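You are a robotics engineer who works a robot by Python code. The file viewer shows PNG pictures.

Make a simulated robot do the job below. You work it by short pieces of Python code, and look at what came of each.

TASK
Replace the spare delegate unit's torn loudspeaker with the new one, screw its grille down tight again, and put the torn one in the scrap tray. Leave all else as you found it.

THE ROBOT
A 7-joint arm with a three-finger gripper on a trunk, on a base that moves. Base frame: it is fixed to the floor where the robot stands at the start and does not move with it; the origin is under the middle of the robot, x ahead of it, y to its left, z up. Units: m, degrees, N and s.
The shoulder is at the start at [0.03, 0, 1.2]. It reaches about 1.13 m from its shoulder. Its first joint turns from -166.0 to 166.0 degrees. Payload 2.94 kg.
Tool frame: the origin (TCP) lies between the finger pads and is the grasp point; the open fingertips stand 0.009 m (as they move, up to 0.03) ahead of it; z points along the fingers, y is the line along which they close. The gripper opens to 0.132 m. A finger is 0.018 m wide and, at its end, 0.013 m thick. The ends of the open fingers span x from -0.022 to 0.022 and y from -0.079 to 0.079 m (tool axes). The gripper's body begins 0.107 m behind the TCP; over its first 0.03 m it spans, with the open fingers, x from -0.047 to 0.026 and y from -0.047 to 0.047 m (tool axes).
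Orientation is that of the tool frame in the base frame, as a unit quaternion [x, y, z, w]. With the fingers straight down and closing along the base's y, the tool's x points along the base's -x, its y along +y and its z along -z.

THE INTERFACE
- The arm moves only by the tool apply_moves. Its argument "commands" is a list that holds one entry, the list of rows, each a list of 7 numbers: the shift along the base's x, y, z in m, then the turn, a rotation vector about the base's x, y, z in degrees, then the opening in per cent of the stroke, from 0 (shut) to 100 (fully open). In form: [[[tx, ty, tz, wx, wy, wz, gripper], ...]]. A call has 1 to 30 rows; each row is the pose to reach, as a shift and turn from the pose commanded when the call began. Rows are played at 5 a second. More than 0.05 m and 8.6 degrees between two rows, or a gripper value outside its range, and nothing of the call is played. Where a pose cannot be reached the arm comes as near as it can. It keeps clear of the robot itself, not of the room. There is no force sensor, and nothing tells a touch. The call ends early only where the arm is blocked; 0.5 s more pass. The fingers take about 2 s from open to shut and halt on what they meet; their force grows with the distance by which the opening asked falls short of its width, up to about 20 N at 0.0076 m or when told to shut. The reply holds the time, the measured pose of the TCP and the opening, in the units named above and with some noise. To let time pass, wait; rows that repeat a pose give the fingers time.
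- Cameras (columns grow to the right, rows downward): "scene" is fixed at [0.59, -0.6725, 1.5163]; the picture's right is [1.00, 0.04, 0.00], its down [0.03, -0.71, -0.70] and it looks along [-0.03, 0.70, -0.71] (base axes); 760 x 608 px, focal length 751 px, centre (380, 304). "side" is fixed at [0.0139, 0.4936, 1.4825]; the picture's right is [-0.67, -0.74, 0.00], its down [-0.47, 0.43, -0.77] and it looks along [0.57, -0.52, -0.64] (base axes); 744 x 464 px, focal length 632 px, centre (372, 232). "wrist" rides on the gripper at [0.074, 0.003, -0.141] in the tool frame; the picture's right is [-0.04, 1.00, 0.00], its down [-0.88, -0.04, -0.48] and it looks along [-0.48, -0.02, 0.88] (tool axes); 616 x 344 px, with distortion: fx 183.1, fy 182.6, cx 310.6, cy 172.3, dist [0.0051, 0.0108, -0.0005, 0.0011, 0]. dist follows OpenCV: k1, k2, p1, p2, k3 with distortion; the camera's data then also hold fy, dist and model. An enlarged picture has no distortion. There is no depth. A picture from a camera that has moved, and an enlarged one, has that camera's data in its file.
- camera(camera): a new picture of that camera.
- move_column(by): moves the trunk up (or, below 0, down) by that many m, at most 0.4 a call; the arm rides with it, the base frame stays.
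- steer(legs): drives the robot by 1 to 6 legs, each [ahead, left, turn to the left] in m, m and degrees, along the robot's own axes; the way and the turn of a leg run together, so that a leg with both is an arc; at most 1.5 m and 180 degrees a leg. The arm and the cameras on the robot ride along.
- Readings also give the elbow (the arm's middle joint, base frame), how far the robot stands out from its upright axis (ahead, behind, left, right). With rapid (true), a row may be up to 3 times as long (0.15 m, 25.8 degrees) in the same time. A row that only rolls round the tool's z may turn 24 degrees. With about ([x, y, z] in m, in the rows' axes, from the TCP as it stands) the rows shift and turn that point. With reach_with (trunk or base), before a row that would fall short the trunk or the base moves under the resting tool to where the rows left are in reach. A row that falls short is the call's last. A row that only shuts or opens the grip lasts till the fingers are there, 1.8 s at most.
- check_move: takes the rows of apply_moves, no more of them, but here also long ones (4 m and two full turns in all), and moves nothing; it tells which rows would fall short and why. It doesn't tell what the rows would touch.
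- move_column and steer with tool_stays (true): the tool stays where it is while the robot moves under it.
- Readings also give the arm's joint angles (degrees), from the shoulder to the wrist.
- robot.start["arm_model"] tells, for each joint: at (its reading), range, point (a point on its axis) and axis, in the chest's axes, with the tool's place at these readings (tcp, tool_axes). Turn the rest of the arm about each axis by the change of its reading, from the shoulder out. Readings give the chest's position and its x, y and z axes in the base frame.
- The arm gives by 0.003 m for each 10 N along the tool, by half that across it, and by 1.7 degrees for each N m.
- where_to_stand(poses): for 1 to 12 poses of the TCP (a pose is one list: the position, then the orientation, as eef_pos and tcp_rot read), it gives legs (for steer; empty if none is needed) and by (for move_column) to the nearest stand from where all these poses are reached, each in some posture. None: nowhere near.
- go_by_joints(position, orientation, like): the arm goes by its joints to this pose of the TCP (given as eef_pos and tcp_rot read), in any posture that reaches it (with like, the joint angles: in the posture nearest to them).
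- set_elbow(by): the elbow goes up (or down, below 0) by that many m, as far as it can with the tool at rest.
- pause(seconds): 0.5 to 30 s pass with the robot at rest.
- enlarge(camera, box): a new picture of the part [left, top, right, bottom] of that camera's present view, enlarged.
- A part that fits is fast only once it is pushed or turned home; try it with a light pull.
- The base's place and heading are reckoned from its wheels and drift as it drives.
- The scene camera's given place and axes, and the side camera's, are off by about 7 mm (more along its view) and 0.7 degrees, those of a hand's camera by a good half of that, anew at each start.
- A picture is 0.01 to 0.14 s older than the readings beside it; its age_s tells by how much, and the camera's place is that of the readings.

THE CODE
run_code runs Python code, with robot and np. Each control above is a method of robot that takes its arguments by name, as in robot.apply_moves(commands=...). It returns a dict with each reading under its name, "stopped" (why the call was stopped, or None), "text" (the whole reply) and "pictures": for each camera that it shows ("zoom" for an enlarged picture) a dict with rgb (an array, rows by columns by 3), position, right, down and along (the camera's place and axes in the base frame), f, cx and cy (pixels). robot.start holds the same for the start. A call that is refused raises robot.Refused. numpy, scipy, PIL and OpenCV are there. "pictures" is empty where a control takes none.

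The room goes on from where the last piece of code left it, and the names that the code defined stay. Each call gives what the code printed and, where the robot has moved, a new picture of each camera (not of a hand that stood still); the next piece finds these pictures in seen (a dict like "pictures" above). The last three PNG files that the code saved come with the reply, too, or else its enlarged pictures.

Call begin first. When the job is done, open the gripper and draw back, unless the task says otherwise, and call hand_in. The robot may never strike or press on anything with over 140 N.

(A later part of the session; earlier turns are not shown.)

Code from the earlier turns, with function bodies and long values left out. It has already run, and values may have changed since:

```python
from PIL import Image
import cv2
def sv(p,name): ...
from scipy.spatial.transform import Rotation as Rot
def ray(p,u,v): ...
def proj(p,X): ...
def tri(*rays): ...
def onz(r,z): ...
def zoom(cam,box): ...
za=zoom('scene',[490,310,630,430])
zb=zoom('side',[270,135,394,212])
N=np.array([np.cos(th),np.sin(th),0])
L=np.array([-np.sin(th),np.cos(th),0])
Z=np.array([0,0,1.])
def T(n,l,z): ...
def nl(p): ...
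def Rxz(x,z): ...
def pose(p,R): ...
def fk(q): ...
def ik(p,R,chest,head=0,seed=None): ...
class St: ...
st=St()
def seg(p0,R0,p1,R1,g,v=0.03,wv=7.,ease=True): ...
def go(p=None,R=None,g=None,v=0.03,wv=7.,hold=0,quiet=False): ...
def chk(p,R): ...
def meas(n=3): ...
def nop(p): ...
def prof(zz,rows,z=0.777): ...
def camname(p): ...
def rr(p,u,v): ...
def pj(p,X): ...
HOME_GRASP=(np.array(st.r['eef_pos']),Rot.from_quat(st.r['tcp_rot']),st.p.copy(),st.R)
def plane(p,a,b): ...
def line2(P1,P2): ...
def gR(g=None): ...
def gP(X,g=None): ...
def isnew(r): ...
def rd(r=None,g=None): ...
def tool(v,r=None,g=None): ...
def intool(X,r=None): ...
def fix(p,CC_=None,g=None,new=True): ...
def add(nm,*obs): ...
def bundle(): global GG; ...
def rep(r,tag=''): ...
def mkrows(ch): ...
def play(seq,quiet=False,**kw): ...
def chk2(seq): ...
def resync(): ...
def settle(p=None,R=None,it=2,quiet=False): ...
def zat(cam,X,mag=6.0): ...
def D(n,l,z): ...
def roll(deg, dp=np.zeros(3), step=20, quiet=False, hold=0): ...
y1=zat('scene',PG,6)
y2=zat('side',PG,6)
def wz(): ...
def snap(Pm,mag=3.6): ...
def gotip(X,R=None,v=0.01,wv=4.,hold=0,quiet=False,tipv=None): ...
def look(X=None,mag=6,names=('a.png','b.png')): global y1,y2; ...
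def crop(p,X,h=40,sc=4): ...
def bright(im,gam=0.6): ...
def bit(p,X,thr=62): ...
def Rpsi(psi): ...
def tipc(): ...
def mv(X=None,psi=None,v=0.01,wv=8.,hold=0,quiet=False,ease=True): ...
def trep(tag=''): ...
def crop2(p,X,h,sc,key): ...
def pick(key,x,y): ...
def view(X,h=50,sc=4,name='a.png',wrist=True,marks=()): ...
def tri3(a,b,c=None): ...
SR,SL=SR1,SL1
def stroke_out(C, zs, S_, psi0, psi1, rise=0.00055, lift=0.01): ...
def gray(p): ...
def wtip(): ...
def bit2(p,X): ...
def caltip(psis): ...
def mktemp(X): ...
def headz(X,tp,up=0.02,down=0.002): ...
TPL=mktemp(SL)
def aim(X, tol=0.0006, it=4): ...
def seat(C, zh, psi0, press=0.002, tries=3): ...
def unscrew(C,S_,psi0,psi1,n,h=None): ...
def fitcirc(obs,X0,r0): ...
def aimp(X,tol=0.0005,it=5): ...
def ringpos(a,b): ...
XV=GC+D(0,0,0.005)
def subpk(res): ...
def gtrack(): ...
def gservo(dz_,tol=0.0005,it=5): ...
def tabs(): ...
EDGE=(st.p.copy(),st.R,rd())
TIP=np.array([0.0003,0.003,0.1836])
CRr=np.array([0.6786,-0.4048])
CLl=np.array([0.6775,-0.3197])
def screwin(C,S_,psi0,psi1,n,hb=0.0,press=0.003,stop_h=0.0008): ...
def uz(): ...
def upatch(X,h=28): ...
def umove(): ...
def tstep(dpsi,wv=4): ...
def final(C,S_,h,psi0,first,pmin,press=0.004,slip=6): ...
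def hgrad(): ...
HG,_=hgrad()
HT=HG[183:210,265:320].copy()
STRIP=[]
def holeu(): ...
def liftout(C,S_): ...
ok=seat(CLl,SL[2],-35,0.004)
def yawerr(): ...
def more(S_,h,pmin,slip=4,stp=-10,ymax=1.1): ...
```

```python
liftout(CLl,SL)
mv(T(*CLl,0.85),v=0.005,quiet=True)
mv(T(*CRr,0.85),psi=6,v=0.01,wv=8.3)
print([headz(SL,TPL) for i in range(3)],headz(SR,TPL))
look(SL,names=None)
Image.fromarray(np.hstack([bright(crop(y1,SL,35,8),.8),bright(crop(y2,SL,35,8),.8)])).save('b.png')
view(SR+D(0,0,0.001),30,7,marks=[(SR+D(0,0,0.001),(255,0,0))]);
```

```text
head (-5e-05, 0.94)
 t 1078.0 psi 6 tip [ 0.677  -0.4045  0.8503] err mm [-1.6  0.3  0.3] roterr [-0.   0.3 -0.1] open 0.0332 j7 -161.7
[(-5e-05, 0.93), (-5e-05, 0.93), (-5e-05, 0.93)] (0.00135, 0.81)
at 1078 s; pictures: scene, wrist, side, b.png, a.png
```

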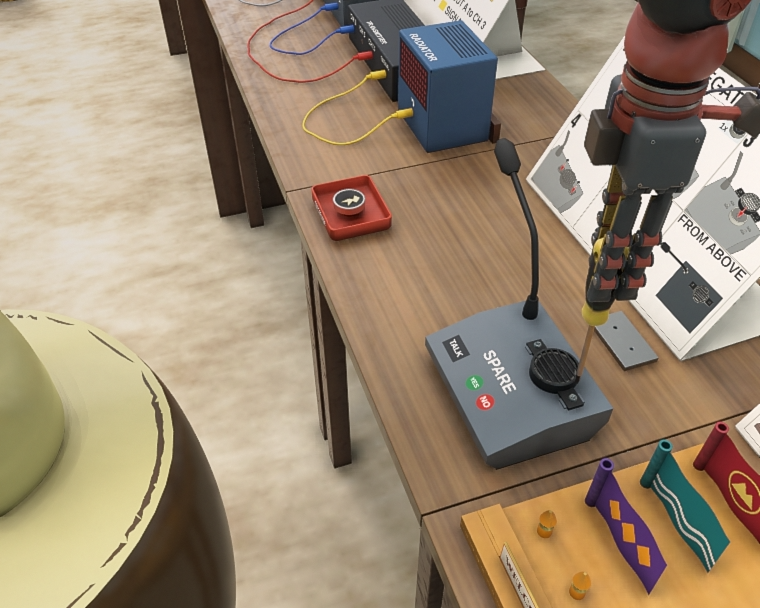

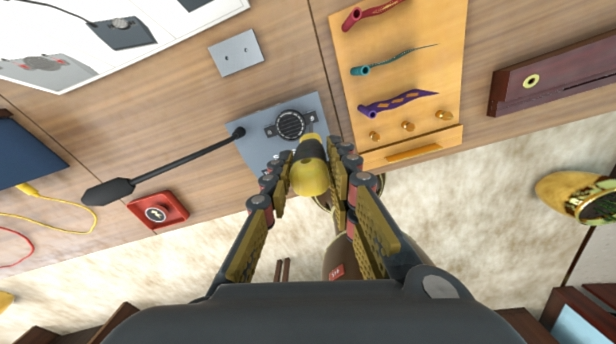

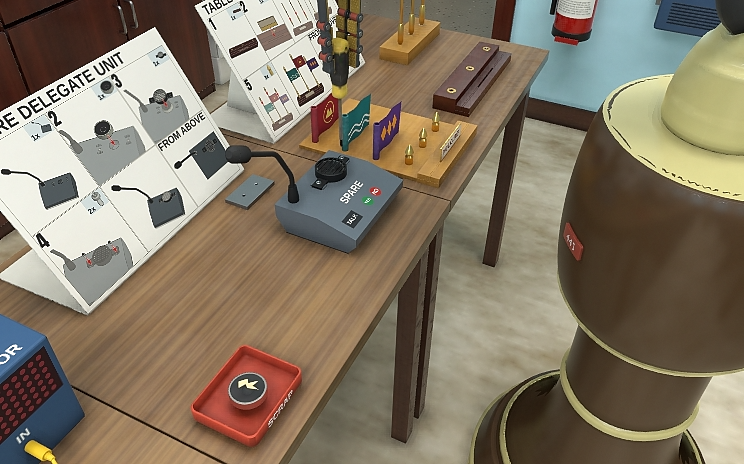

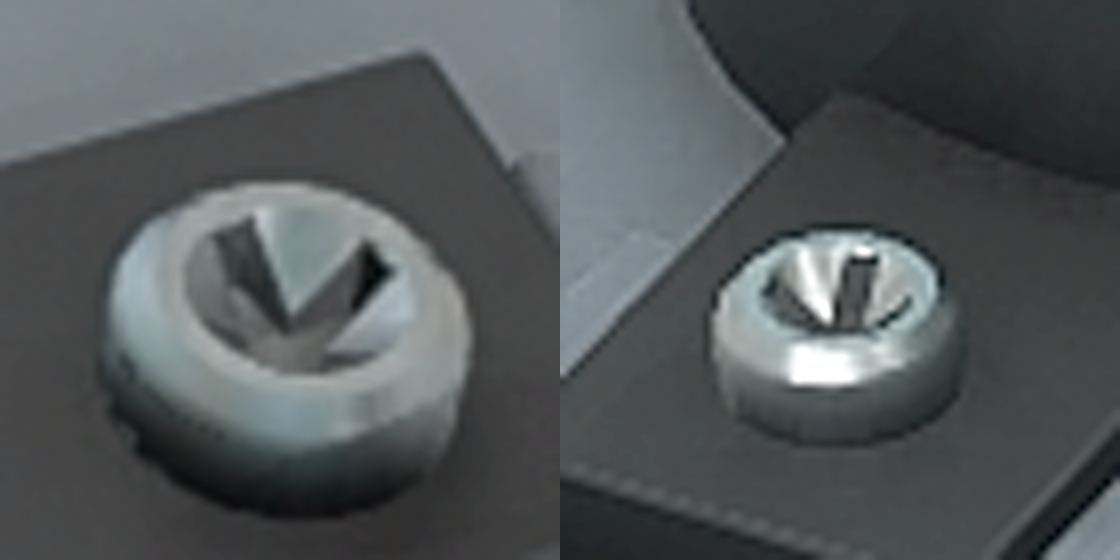

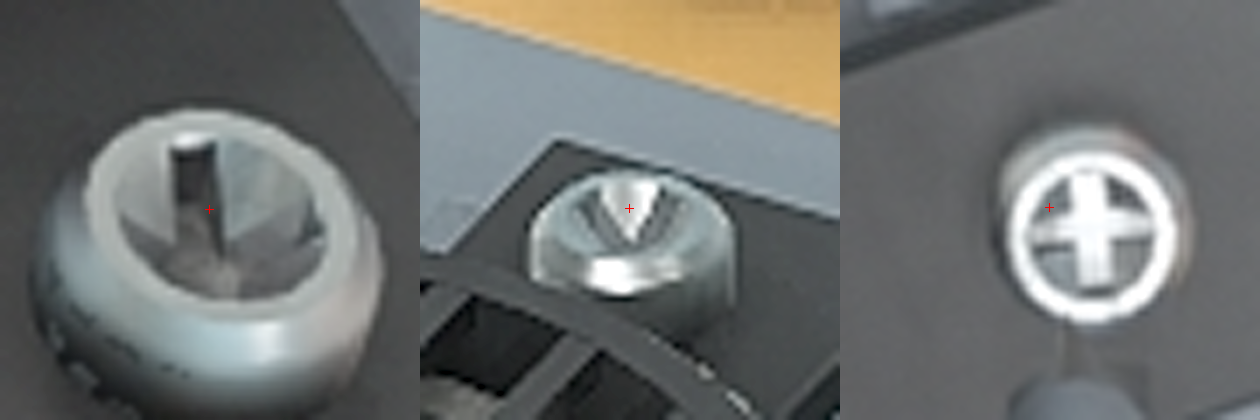

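```python
ok=seat(CRr,SR[2]+0.0008,1,0.0035)
if ok:
    X=tipc();mv(X*0.5+T(*CRr,X[2]-0.001)*0.5,quiet=True)
    tstep(-150,wv=6)
    print(more(SR,0.0005,-312,stp=-20))
```

```text
seat depth 0.5 lat [ 0.0027 -0.0002]
  seat depth -2.3 lat [ 0.0008 -0.0021]
psi -149 tipz 0.8238 yaw err 0.2 hole (291.4, 0.88) unit 0.1 open 0.0332
hole 291.4
psi -169 tipz 0.8226 yaw err -0.05 hole (291.9, 0.93) unit 0.11 open 0.0332
psi -189 tipz 0.8223 yaw err 0.1 hole (292.0, 0.96) unit 0.13 open 0.0332
psi -209 tipz 0.8223 yaw err 0.14 hole (292.0, 0.87) unit 0.11 open 0.0332
psi -229 tipz 0.8225 yaw err 0.18 hole (292.4, 0.78) unit 0.13 open 0.0332
psi -249 tipz 0.8225 yaw err 0.21 hole (292.2, 0.72) unit 0.1 open 0.0332
psi -269 tipz 0.822 yaw err 0.21 hole (291.6, 0.76) unit 0.1 open 0.0332
psi -289 tipz 0.822 yaw err -0.04 hole (292.3, 0.83) unit 0.11 open 0.0332
psi -309 tipz 0.8224 yaw err 0.03 hole (292.3, 0.83) unit 0.15 open 0.0332
False
at 1114 s; pictures: scene, wrist, side, a.png, c.png
```

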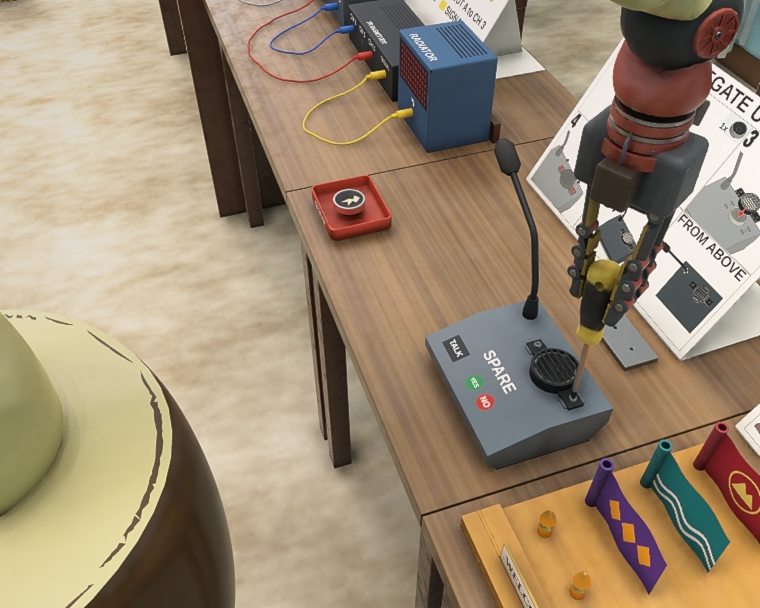

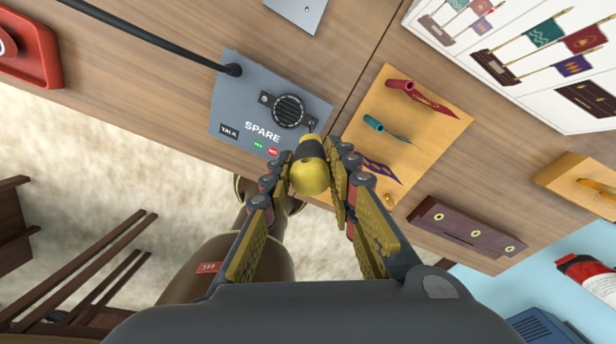

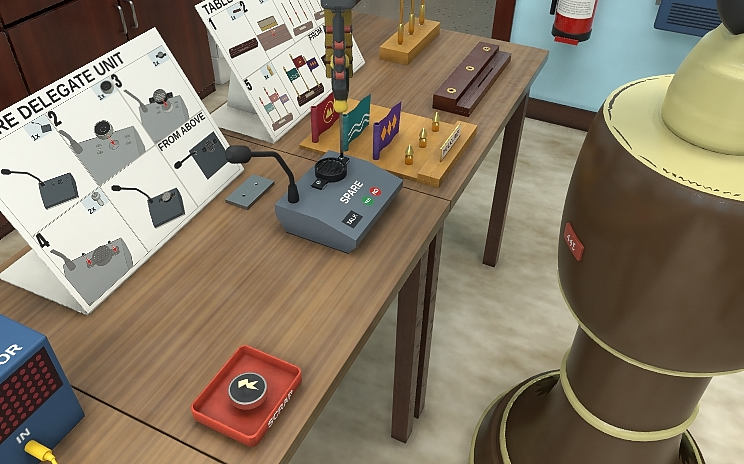

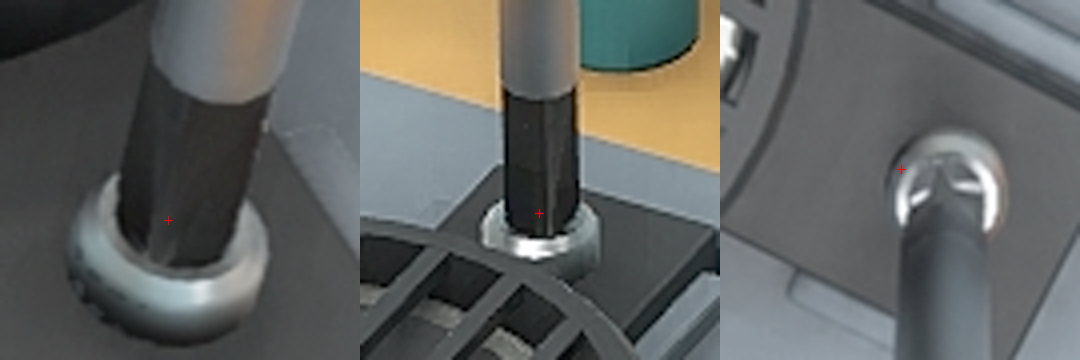

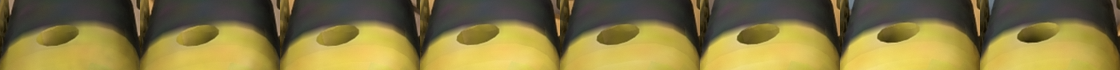

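```python
liftout(CRr,SR)
ok=seat(CRr,SR[2],-37,0.004)
if ok:
    X=tipc();mv(X*0.5+T(*CRr,X[2])*0.5,quiet=True)
    print(more(SR,0.0,-240,stp=-10,ymax=1.0))
```

```text
head (0.00065, 0.73)
  seat depth -2.6 lat [-0.0012 -0.0002]
hole 292.7
psi -47 tipz 0.8225 yaw err 0.29 hole (292.7, 0.85) unit 0.13 open 0.0332
psi -57 tipz 0.8217 yaw err 0.44 hole (291.8, 0.85) unit 0.14 open 0.0332
psi -67 tipz 0.8217 yaw err 0.12 hole (291.6, 0.84) unit 0.13 open 0.0332
psi -77 tipz 0.8215 yaw err 0.32 hole (291.7, 0.86) unit 0.1 open 0.0332
psi -87 tipz 0.8222 yaw err 0.4 hole (291.7, 0.85) unit 0.11 open 0.0332
psi -97 tipz 0.8222 yaw err 0.43 hole (291.8, 0.86) unit 0.13 open 0.0332
psi -107 tipz 0.8234 yaw err 0.51 hole (292.2, 0.88) unit 0.13 open 0.0332
psi -117 tipz 0.8234 yaw err 0.3 hole (292.9, 0.86) unit 0.13 open 0.0332
psi -127 tipz 0.8221 yaw err 0.39 hole (291.7, 0.86) unit 0.12 open 0.0332
psi -137 tipz 0.8212 yaw err 0.39 hole (292.0, 0.85) unit 0.16 open 0.0332
psi -147 tipz 0.8212 yaw err 0.59 hole (291.9, 0.85) unit 0.13 open 0.0332
psi -157 tipz 0.8223 yaw err 0.61 hole (292.1, 0.88) unit 0.17 open 0.0332
psi -167 tipz 0.8223 yaw err 0.5 hole (292.4, 0.91) unit 0.13 open 0.0332
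psi -177 tipz 0.8225 yaw err 0.6 hole (292.2, 0.94) unit 0.13 open 0.0332
psi -187 tipz 0.8224 yaw err 0.74 hole (292.2, 0.94) unit 0.16 open 0.0332
psi -197 tipz 0.8228 yaw err 0.28 hole (292.2, 0.94) unit 0.16 open 0.0332
psi -207 tipz 0.8228 yaw err 0.5 hole (292.3, 0.88) unit 0.14 open 0.0332
psi -217 tipz 0.8226 yaw err 0.55 hole (292.4, 0.8) unit 0.16 open 0.0332
psi -227 tipz 0.8226 yaw err 1.05 hole (292.2, 0.77) unit 0.14 open 0.0332
True
at 1153 s; pictures: scene, wrist, side, a.png, c.png
```

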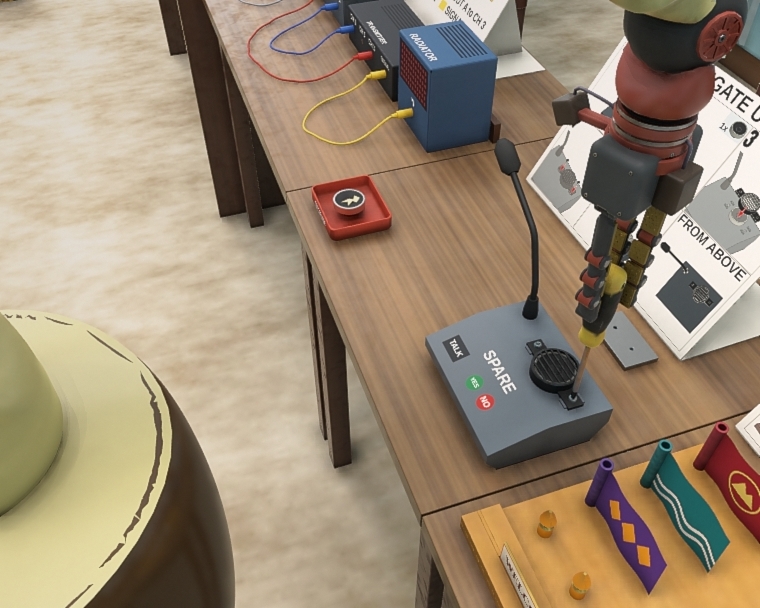

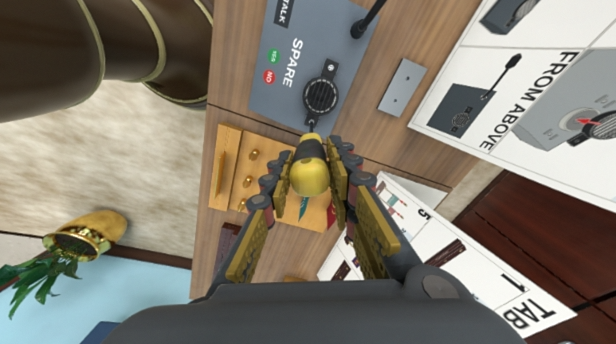

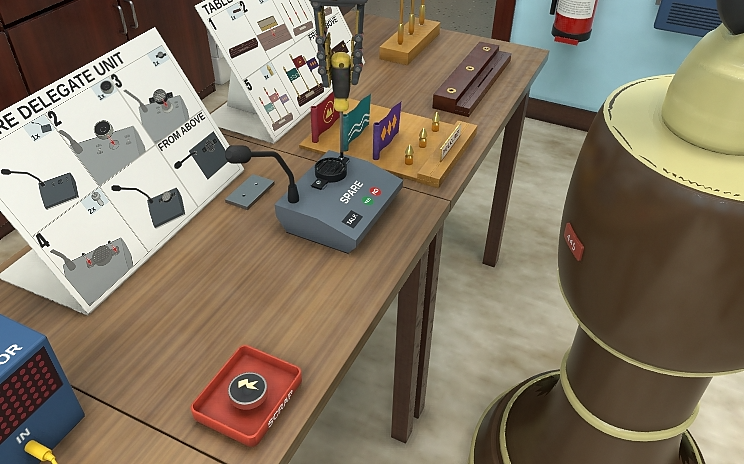

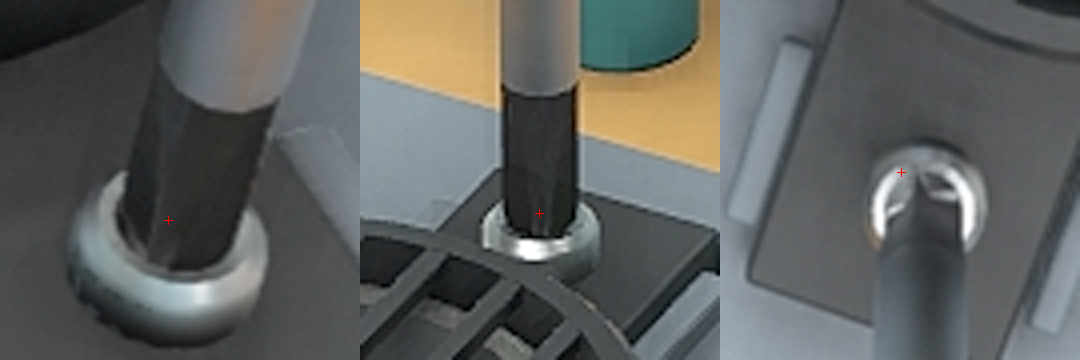

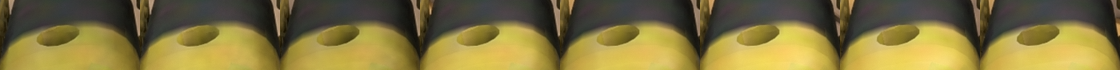

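```python
print(more(SR,0.0,-268,stp=-10,ymax=1.2))
liftout(CRr,SR)
mv(T(*CRr,0.865),v=0.005,quiet=True)
mv(T(0.57,-0.40,0.87),psi=-176,v=0.015,quiet=True)
look(SR,names=None)
o1=np.hstack([bright(crop(y1,SR,35,6),.8),bright(crop(y2,SR,35,6),.8)])
Image.fromarray(o1).save('c.png')
print(headz(SL,TPL),headz(SR,TPL))
look(XV,6)
```

```text
hole 292.2
psi -237 tipz 0.8218 yaw err 0.7 hole (293.2, 0.73) unit 0.14 open 0.0332
psi -247 tipz 0.822 yaw err 0.94 hole (293.0, 0.7) unit 0.15 open 0.0332
psi -257 tipz 0.822 yaw err 0.9 hole (292.8, 0.71) unit 0.15 open 0.0332
psi -267 tipz 0.8209 yaw err 0.8 hole (292.2, 0.75) unit 0.15 open 0.0332
False
head (0.00055, 0.86)
(-0.0, 0.95) (0.00055, 0.86)
at 1166 s; pictures: scene, wrist, side, c.png, a.png, b.png
```

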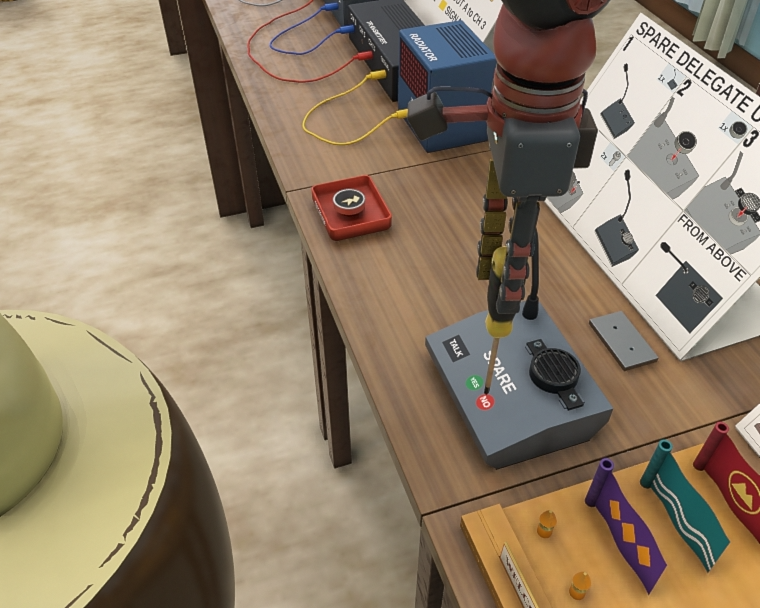

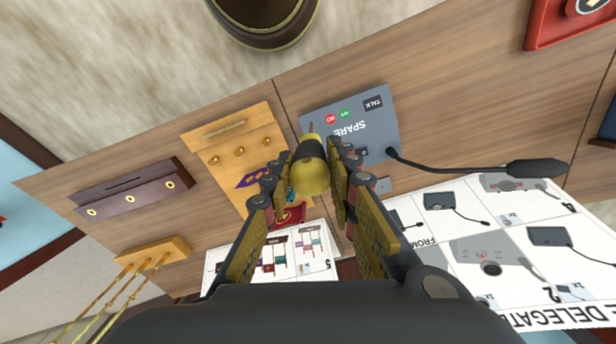

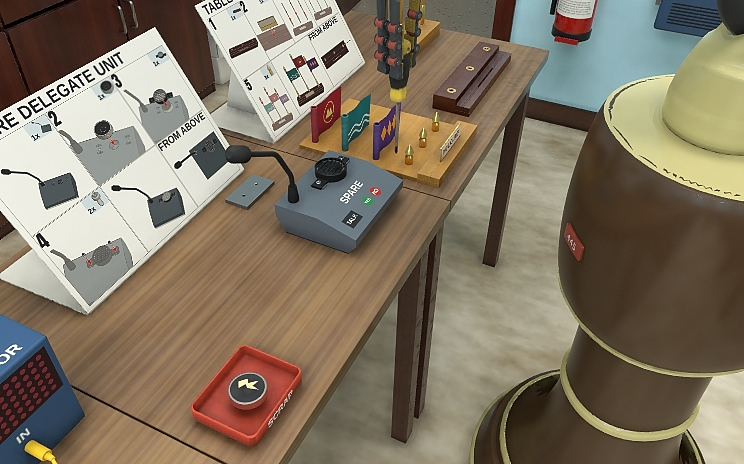

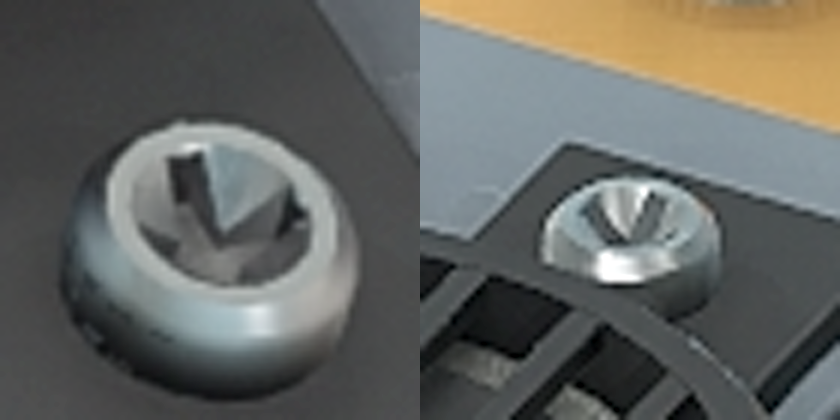

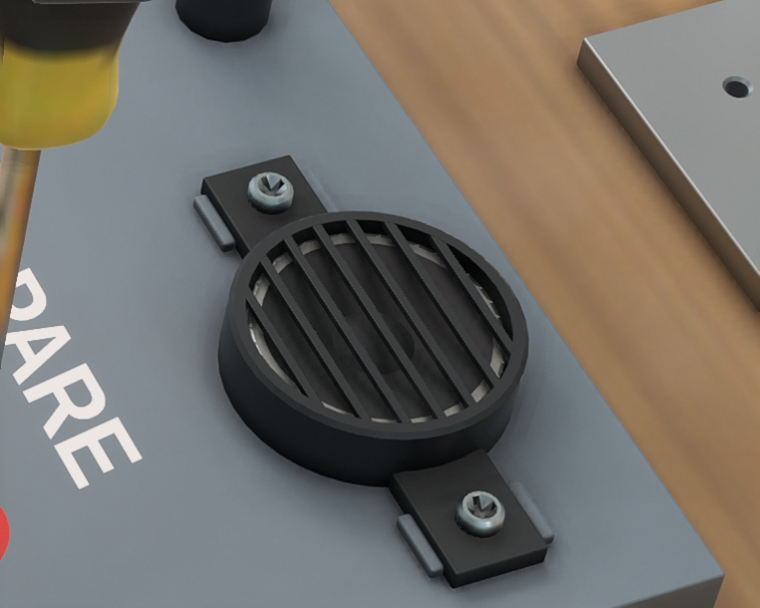

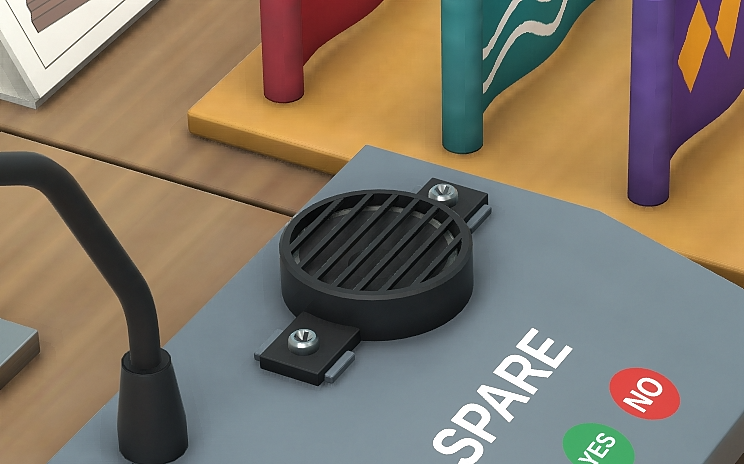

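```python
na=zoom('scene',[490,310,630,430]);nb=zoom('side',[270,135,394,212])
rows=[]
for nm,a,b in (('L',(267,171),(291,281)),('R',(444,441),(431,136))):
    sh=[]
    for old,new,(u,v),(hw,v0,v1) in ((za,na,a,(21,8,26)),(zb,nb,b,(16,3,11))):
        tm=gray(old)[v+v0:v+v1,u-hw:u+hw];x_,y_,s=subpk(cv2.matchTemplate(gray(new)[v+v0-8:v+v1+8,u-hw-8:u+hw+8],tm,cv2.TM_CCOEFF_NORMED));sh.append((x_-8,y_-8,s))
    P0=tri(rr(za,*a),rr(zb,*b))[0];P1=tri(rr(na,a[0]+sh[0][0],a[1]+sh[0][1]),rr(nb,b[0]+sh[1][0],b[1]+sh[1][1]))[0]
    print(nm,np.round(sh,2),'shift mm',(nl(P1-P0)*1000).round(2))
    rows.append(np.hstack([cv2.resize(p['rgb'][v-30:v+40,u-35:u+35],None,fx=3,fy=3,interpolation=cv2.INTER_CUBIC) for p,(u,v) in ((za,a),(na,a),(zb,b),(nb,b))]))
Image.fromarray(bright(np.vstack(rows),.8)).save('a.png')
```

```text
L [[ 0.84  0.42  0.98]
 [-0.88  0.12  0.95]] shift mm [ 0.27  0.02 -0.14]
R [[ 0.75  0.39  0.98]
 [-0.26 -0.22  0.95]] shift mm [ 0.13 -0.07  0.01]
at 1166 s; pictures: a.png
```

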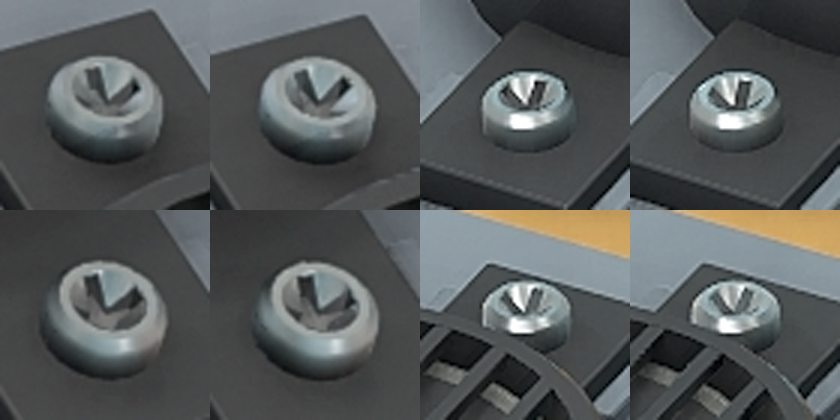

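```python
mv(T(0.57,-0.10,0.87),psi=-60,v=0.025,wv=8,quiet=True)
mv(T(0.57,-0.10,0.80),psi=21.1,v=0.012,wv=8)
sv(wz(),'c.png')
EP=EDGE[0]+D(-0.0008,0.0018,0)
tipE=EP+EDGE[1].apply(TIP);print(nl(tipE))
gotip(T(0.61,-0.10,0.775),Rxz(Z,N-0.7*Z),wv=2.5)
assert st.r['opening']>0.03
gotip(tipE+D(0,0,0.004),Rot.from_rotvec(L*np.radians(4))*EDGE[1],wv=2,hold=1)
look(tool([0,0,0.085]),3.5)
```

```text
t 1173.8 psi 21.1 tip [ 0.5691 -0.1003  0.7992] err mm [-0.9 -0.3 -0.8] roterr [-0.1 -0.1 -0. ] open 0.0332 j7 -144.1
[ 0.6239 -0.106   0.7646]
 t 1179.2 nl [ 0.4594 -0.0952  0.8791] err mm [-0.1  1.8 -1. ] rot err [0.28 0.01 0.29] open 0.0332 q [-33.0, -9.7, 96.4, 74.1, -98.7, 49.6, -22.9] 
 t 1183.0 nl [ 0.4463 -0.0652  0.794 ] err mm [0.1 2.  0.2] rot err [-0.22  0.09  0.25] open 0.0332 q [-44.1, 38.4, 89.0, 39.7, -88.9, 82.1, -13.7]
at 1183 s; pictures: scene, wrist, side, c.png, a.png, b.png
```

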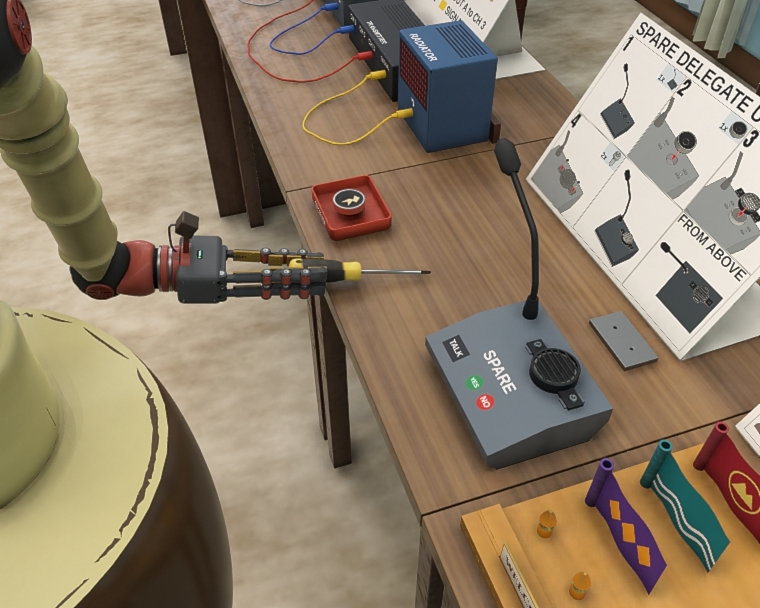

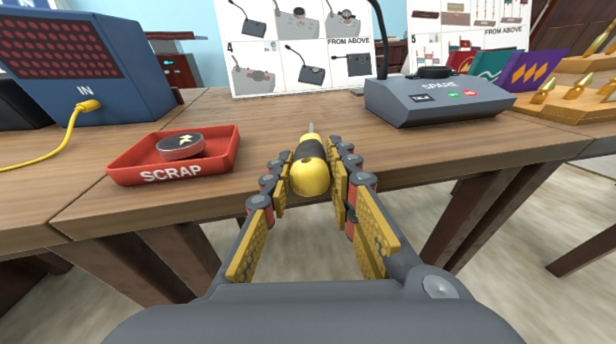

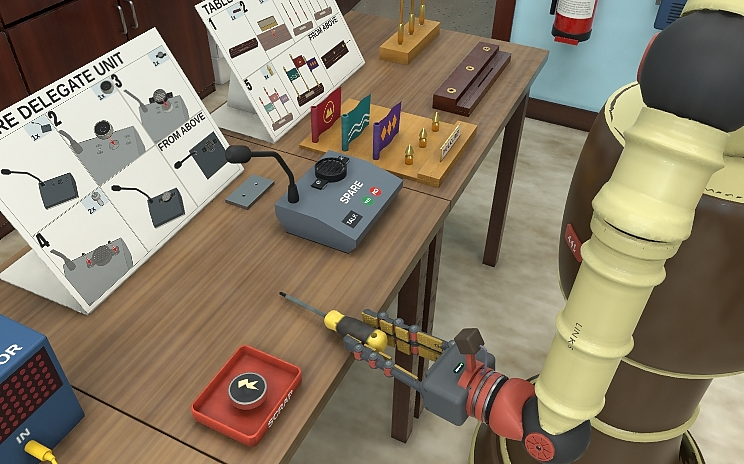

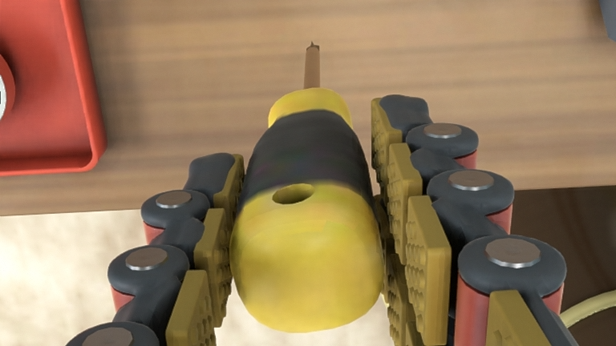

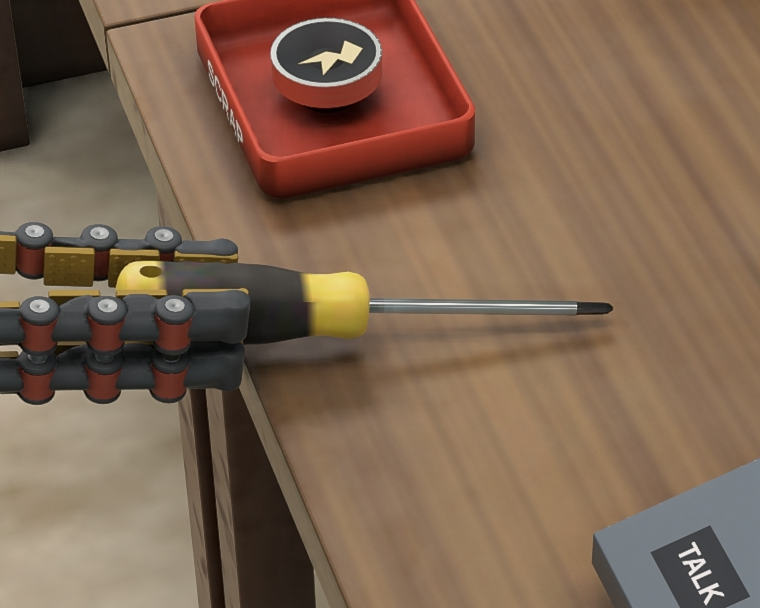

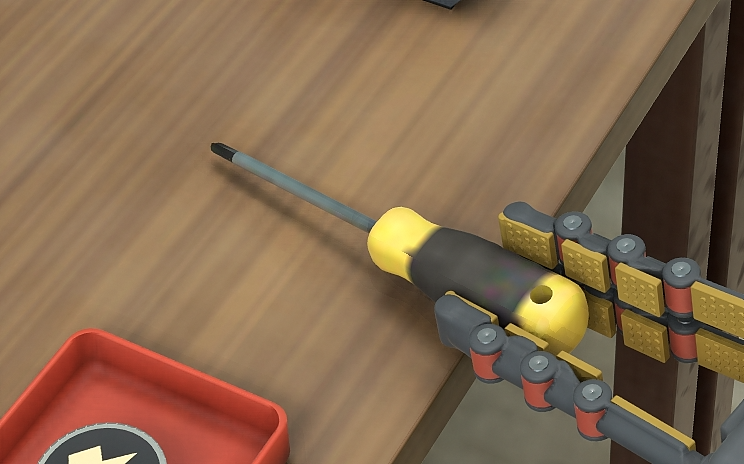

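```python
print(nl(st.p), st.g, EDGE, nl(tipE), nl(EP), TIP)
print(nl(st.p+st.R.apply(TIP)))
print(HOME_GRASP)
import inspect
look(T(0.53,-0.085,0.78),3)
```

```text
[ 0.4462 -0.0672  0.7937] 0 (array([0.4406, 0.0961, 0.7773]), Rotation.from_matrix(array([[ 0.07  ,  0.1702,  0.9829],
                            [ 0.0099, -0.9854,  0.1699],
                            [ 0.9975, -0.0021, -0.0706]])), (array([0.4395, 0.0975, 0.7765]), Rotation.from_matrix(array([[ 0.0674,  0.1665,  0.9837],
                            [ 0.0133, -0.986 ,  0.166 ],
                            [ 0.9976,  0.0019, -0.0687]])))) [ 0.6239 -0.106   0.7646] [ 0.4449 -0.0672  0.7773] [0.0003 0.003  0.1836]
[ 0.6239 -0.106   0.7686]
(array([0.7915, 0.1679, 0.7952]), Rotation.from_matrix(array([[ 0.3614, -0.9324,  0.0044],
                            [-0.9324, -0.3615, -0.0006],
                            [ 0.0022, -0.0039, -1.    ]])), array([0.7891, 0.1686, 0.7948]), Rotation.from_matrix(array([[ 0.3623, -0.9321,  0.0023],
                            [-0.9321, -0.3623,  0.0033],
                            [-0.0023, -0.0033, -1.    ]])))
at 1183 s; pictures: a.png, b.png
```

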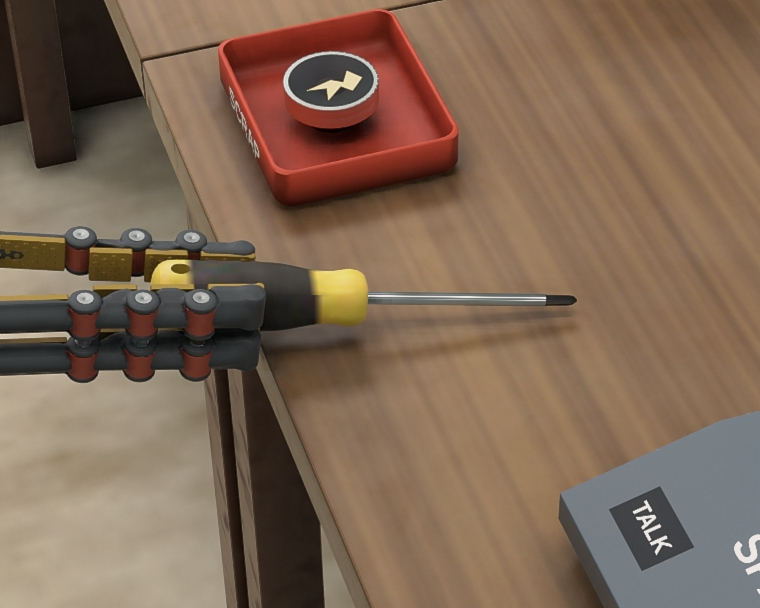

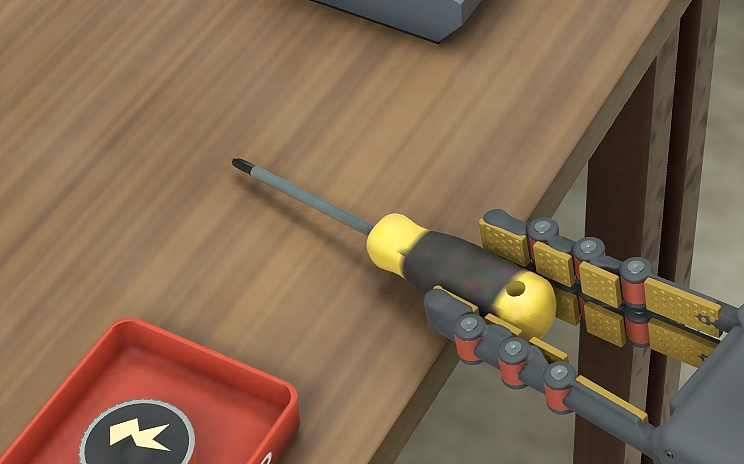

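```python
r=gotip(tipE+D(0.0005,0,0.003),EDGE[1],v=0.003,wv=1,hold=1)
r=go(EP+D(0.0005,0,-0.0003),EDGE[1],v=0.001,hold=2)
print(nl(rd()[0]), nl(st.p))
look(T(0.53,-0.085,0.78),3)
```

```text
t 1184.9 nl [ 0.4439 -0.0669  0.7797] err mm [-1.4  0.3 -0.6] rot err [-0.12  0.06  0.02] open 0.0332 q [-44.4, 46.5, 83.4, 39.3, -89.3, 86.1, -10.5] 
 t 1186.5 nl [ 0.4446 -0.0671  0.7758] err mm [-0.7  0.1 -1.2] rot err [-0.16 -0.09  0.18] open 0.0332 q [-44.3, 47.1, 83.2, 39.0, -89.4, 86.1, -10.5] 
[ 0.4446 -0.0671  0.7758] [ 0.4454 -0.0672  0.777 ]
at 1187 s; pictures: scene, wrist, side, a.png, b.png
```

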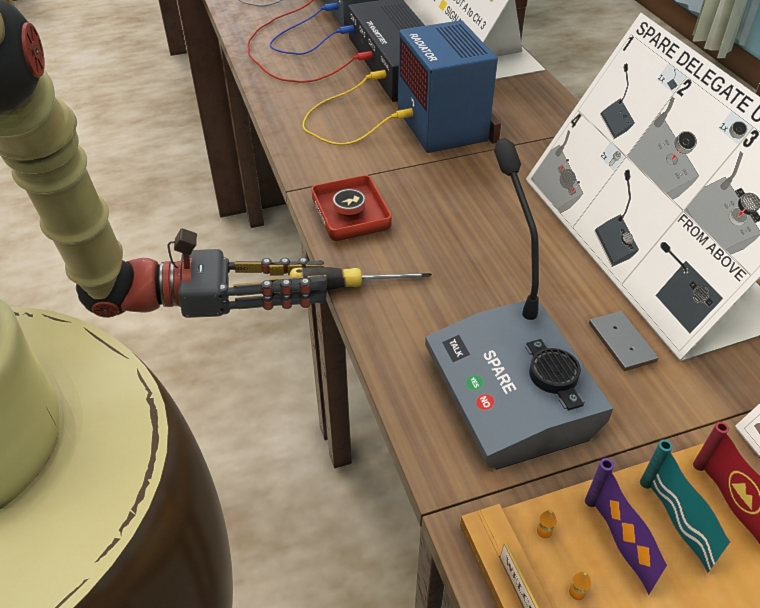

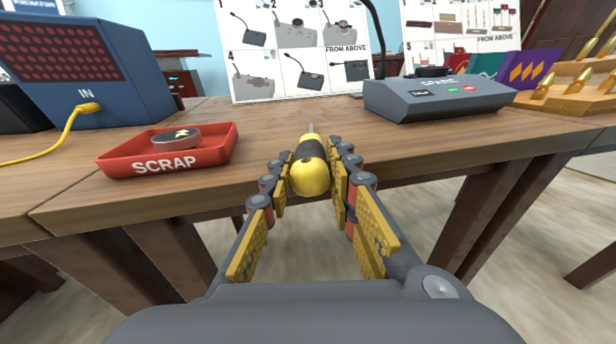

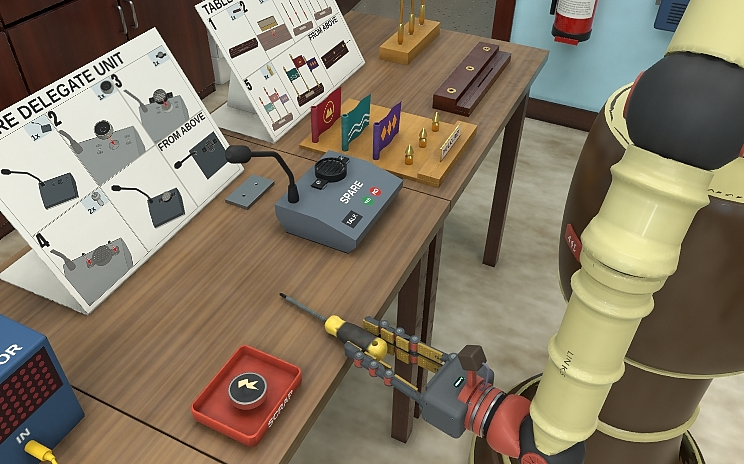

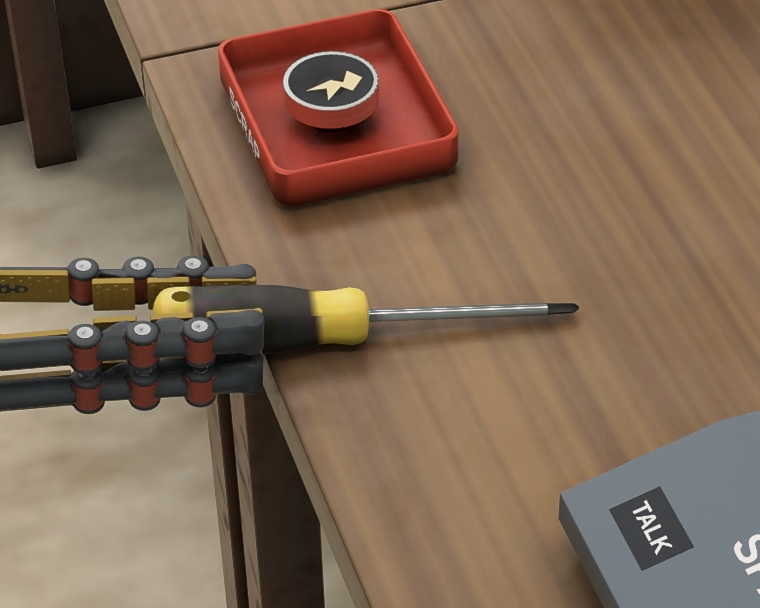

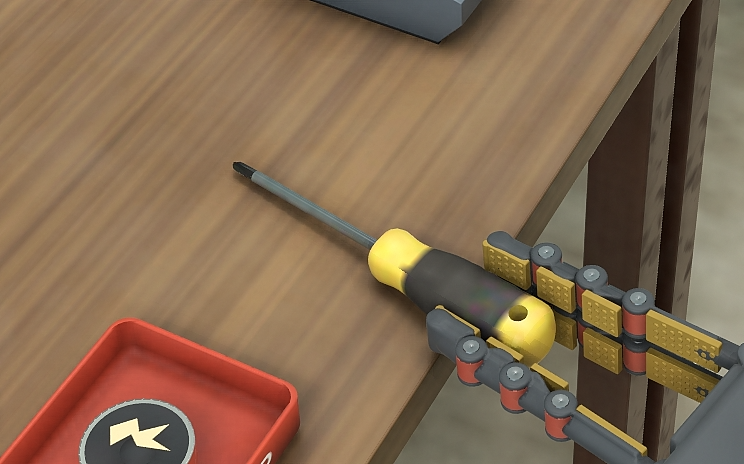

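```python
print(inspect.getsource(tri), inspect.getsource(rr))
a=tri([rr(y1,578,308),rr(y2,234,164)]);b=tri([rr(y1,369,315.5),rr(y2,372,243)])
print(a,b)
for q in (a,b):
    try: print(nl(q))
    except Exception as e: print(nl(q[0]),q[1:])
```

```text
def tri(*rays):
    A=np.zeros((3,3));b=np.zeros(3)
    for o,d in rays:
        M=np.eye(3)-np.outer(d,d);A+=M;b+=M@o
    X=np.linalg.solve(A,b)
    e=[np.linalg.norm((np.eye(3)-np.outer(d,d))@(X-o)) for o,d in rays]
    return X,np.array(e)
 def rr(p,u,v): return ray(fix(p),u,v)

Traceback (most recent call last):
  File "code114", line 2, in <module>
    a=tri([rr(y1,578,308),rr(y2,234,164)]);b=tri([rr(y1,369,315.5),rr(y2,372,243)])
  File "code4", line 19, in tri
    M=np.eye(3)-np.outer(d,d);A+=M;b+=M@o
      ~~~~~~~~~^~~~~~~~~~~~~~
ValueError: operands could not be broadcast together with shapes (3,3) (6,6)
at 1187 s; pictures: none, as the robot has not moved
```

```python
a=tri(rr(y1,578,308),rr(y2,234,164));b=tri(rr(y1,369,315.5),rr(y2,372,243))
for q in (a,b): print(nl(q[0]),q[1])
d=(a[0]-b[0]);d/=np.linalg.norm(d);print(d@N,d@L,d@Z)
```

```text
[ 0.6243 -0.104   0.7656] [0.0002 0.0002]
[ 0.5271 -0.083   0.7736] [0.0027 0.0027]
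0.9744422266224995 -0.2100331507056814 -0.0796769890221114
at 1187 s; pictures: none, as the robot has not moved
```

```python
r=go(g=30,hold=4)
robot.pause(seconds=1.0)
look(T(0.53,-0.085,0.78),3)
```

```text
t 1188.1 nl [ 0.4452 -0.0671  0.7769] err mm [-0.2  0.1 -0.1] rot err [-0.24 -0.07 -0.05] open 0.0392 q [-44.4, 47.2, 83.2, 39.0, -89.3, 86.1, -10.5]
at 1189 s; pictures: scene, wrist, side, a.png, b.png
```

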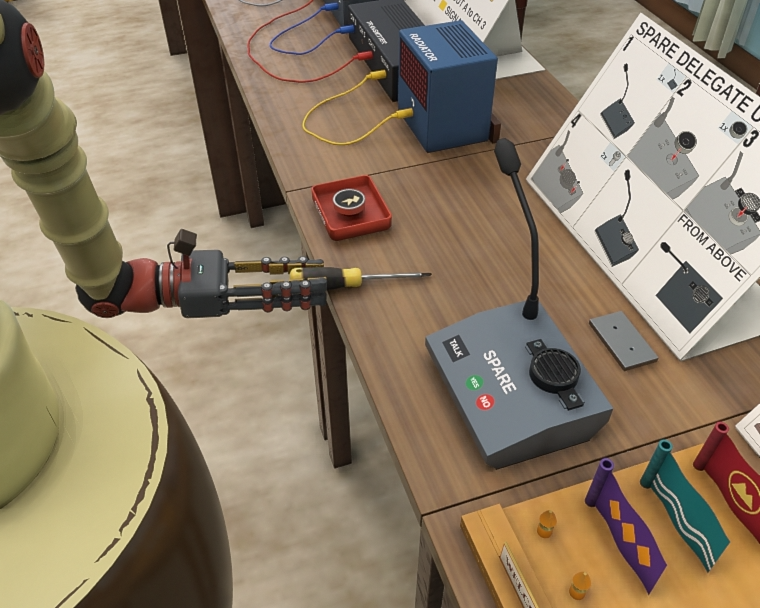

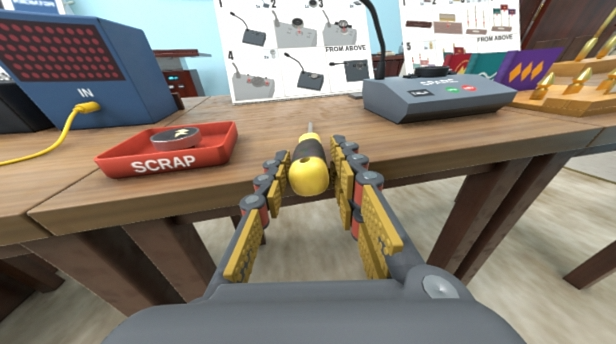

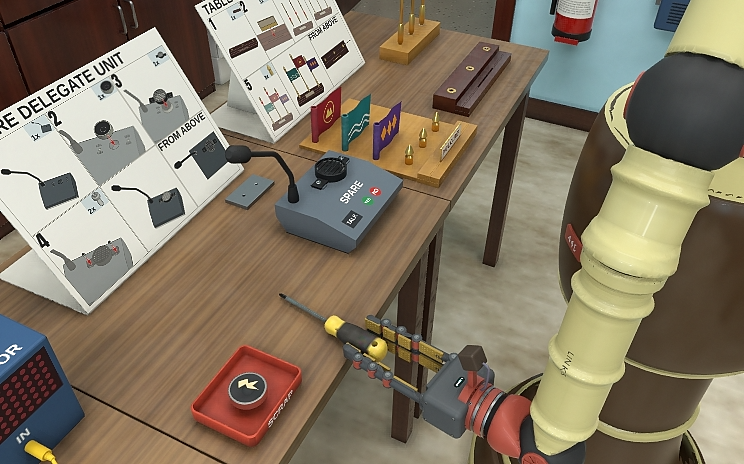

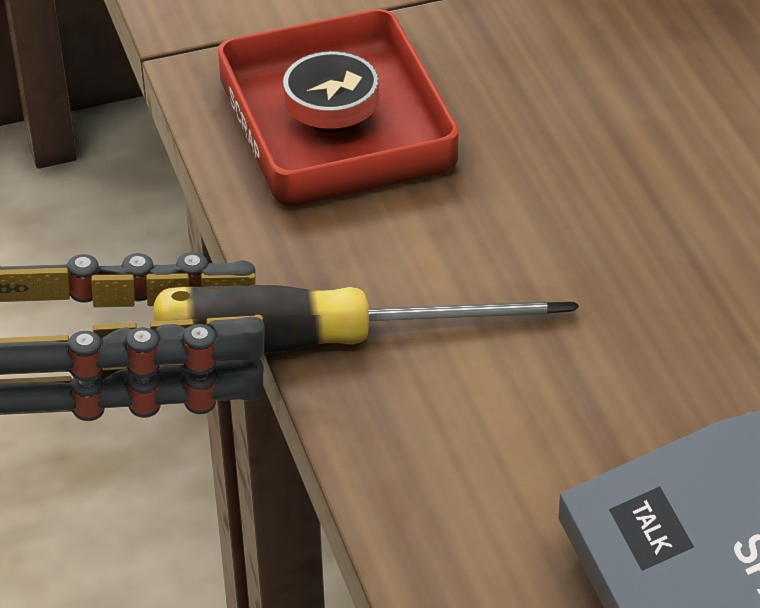

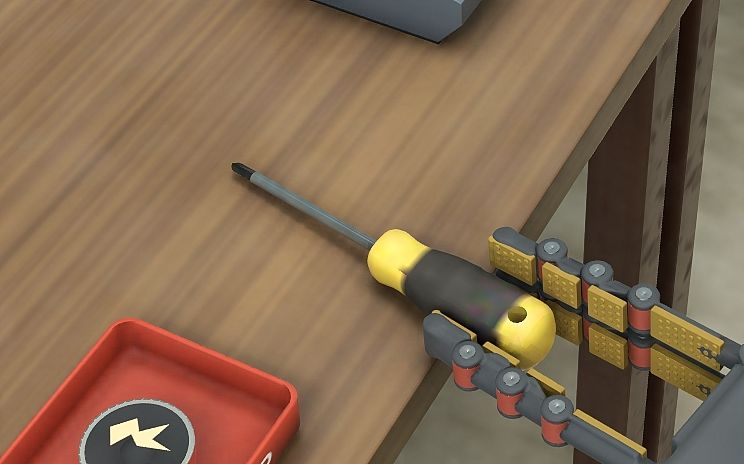

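```python
r=go(g=42,hold=3)
r=go(st.p-EDGE[1].apply([0,0,0.065]),v=0.01)
r=go(st.p+D(0,0,0.07),v=0.02)
look(T(0.53,-0.085,0.78),3)
```

```text
t 1190.5 nl [ 0.445  -0.0668  0.7771] err mm [-0.3  0.3  0.1] rot err [-0.32 -0.04  0.03] open 0.0551 q [-44.4, 47.2, 83.1, 39.0, -89.3, 86.1, -10.6] 
 t 1192.7 nl [ 0.3812 -0.0536  0.7799] err mm [-0.6  0.9 -1.7] rot err [-0.32 -0.04  0.03] open 0.0551 q [-53.0, 47.1, 82.2, 39.7, -80.9, 87.7, -10.8] 
 t 1194.2 nl [ 0.3799 -0.0544  0.8493] err mm [-1.9  0.1 -2.3] rot err [-0.22  0.27  0.03] open 0.0551 q [-53.1, 32.9, 85.1, 49.6, -80.8, 87.8, -12.1]
at 1194 s; pictures: scene, wrist, side, a.png, b.png
```

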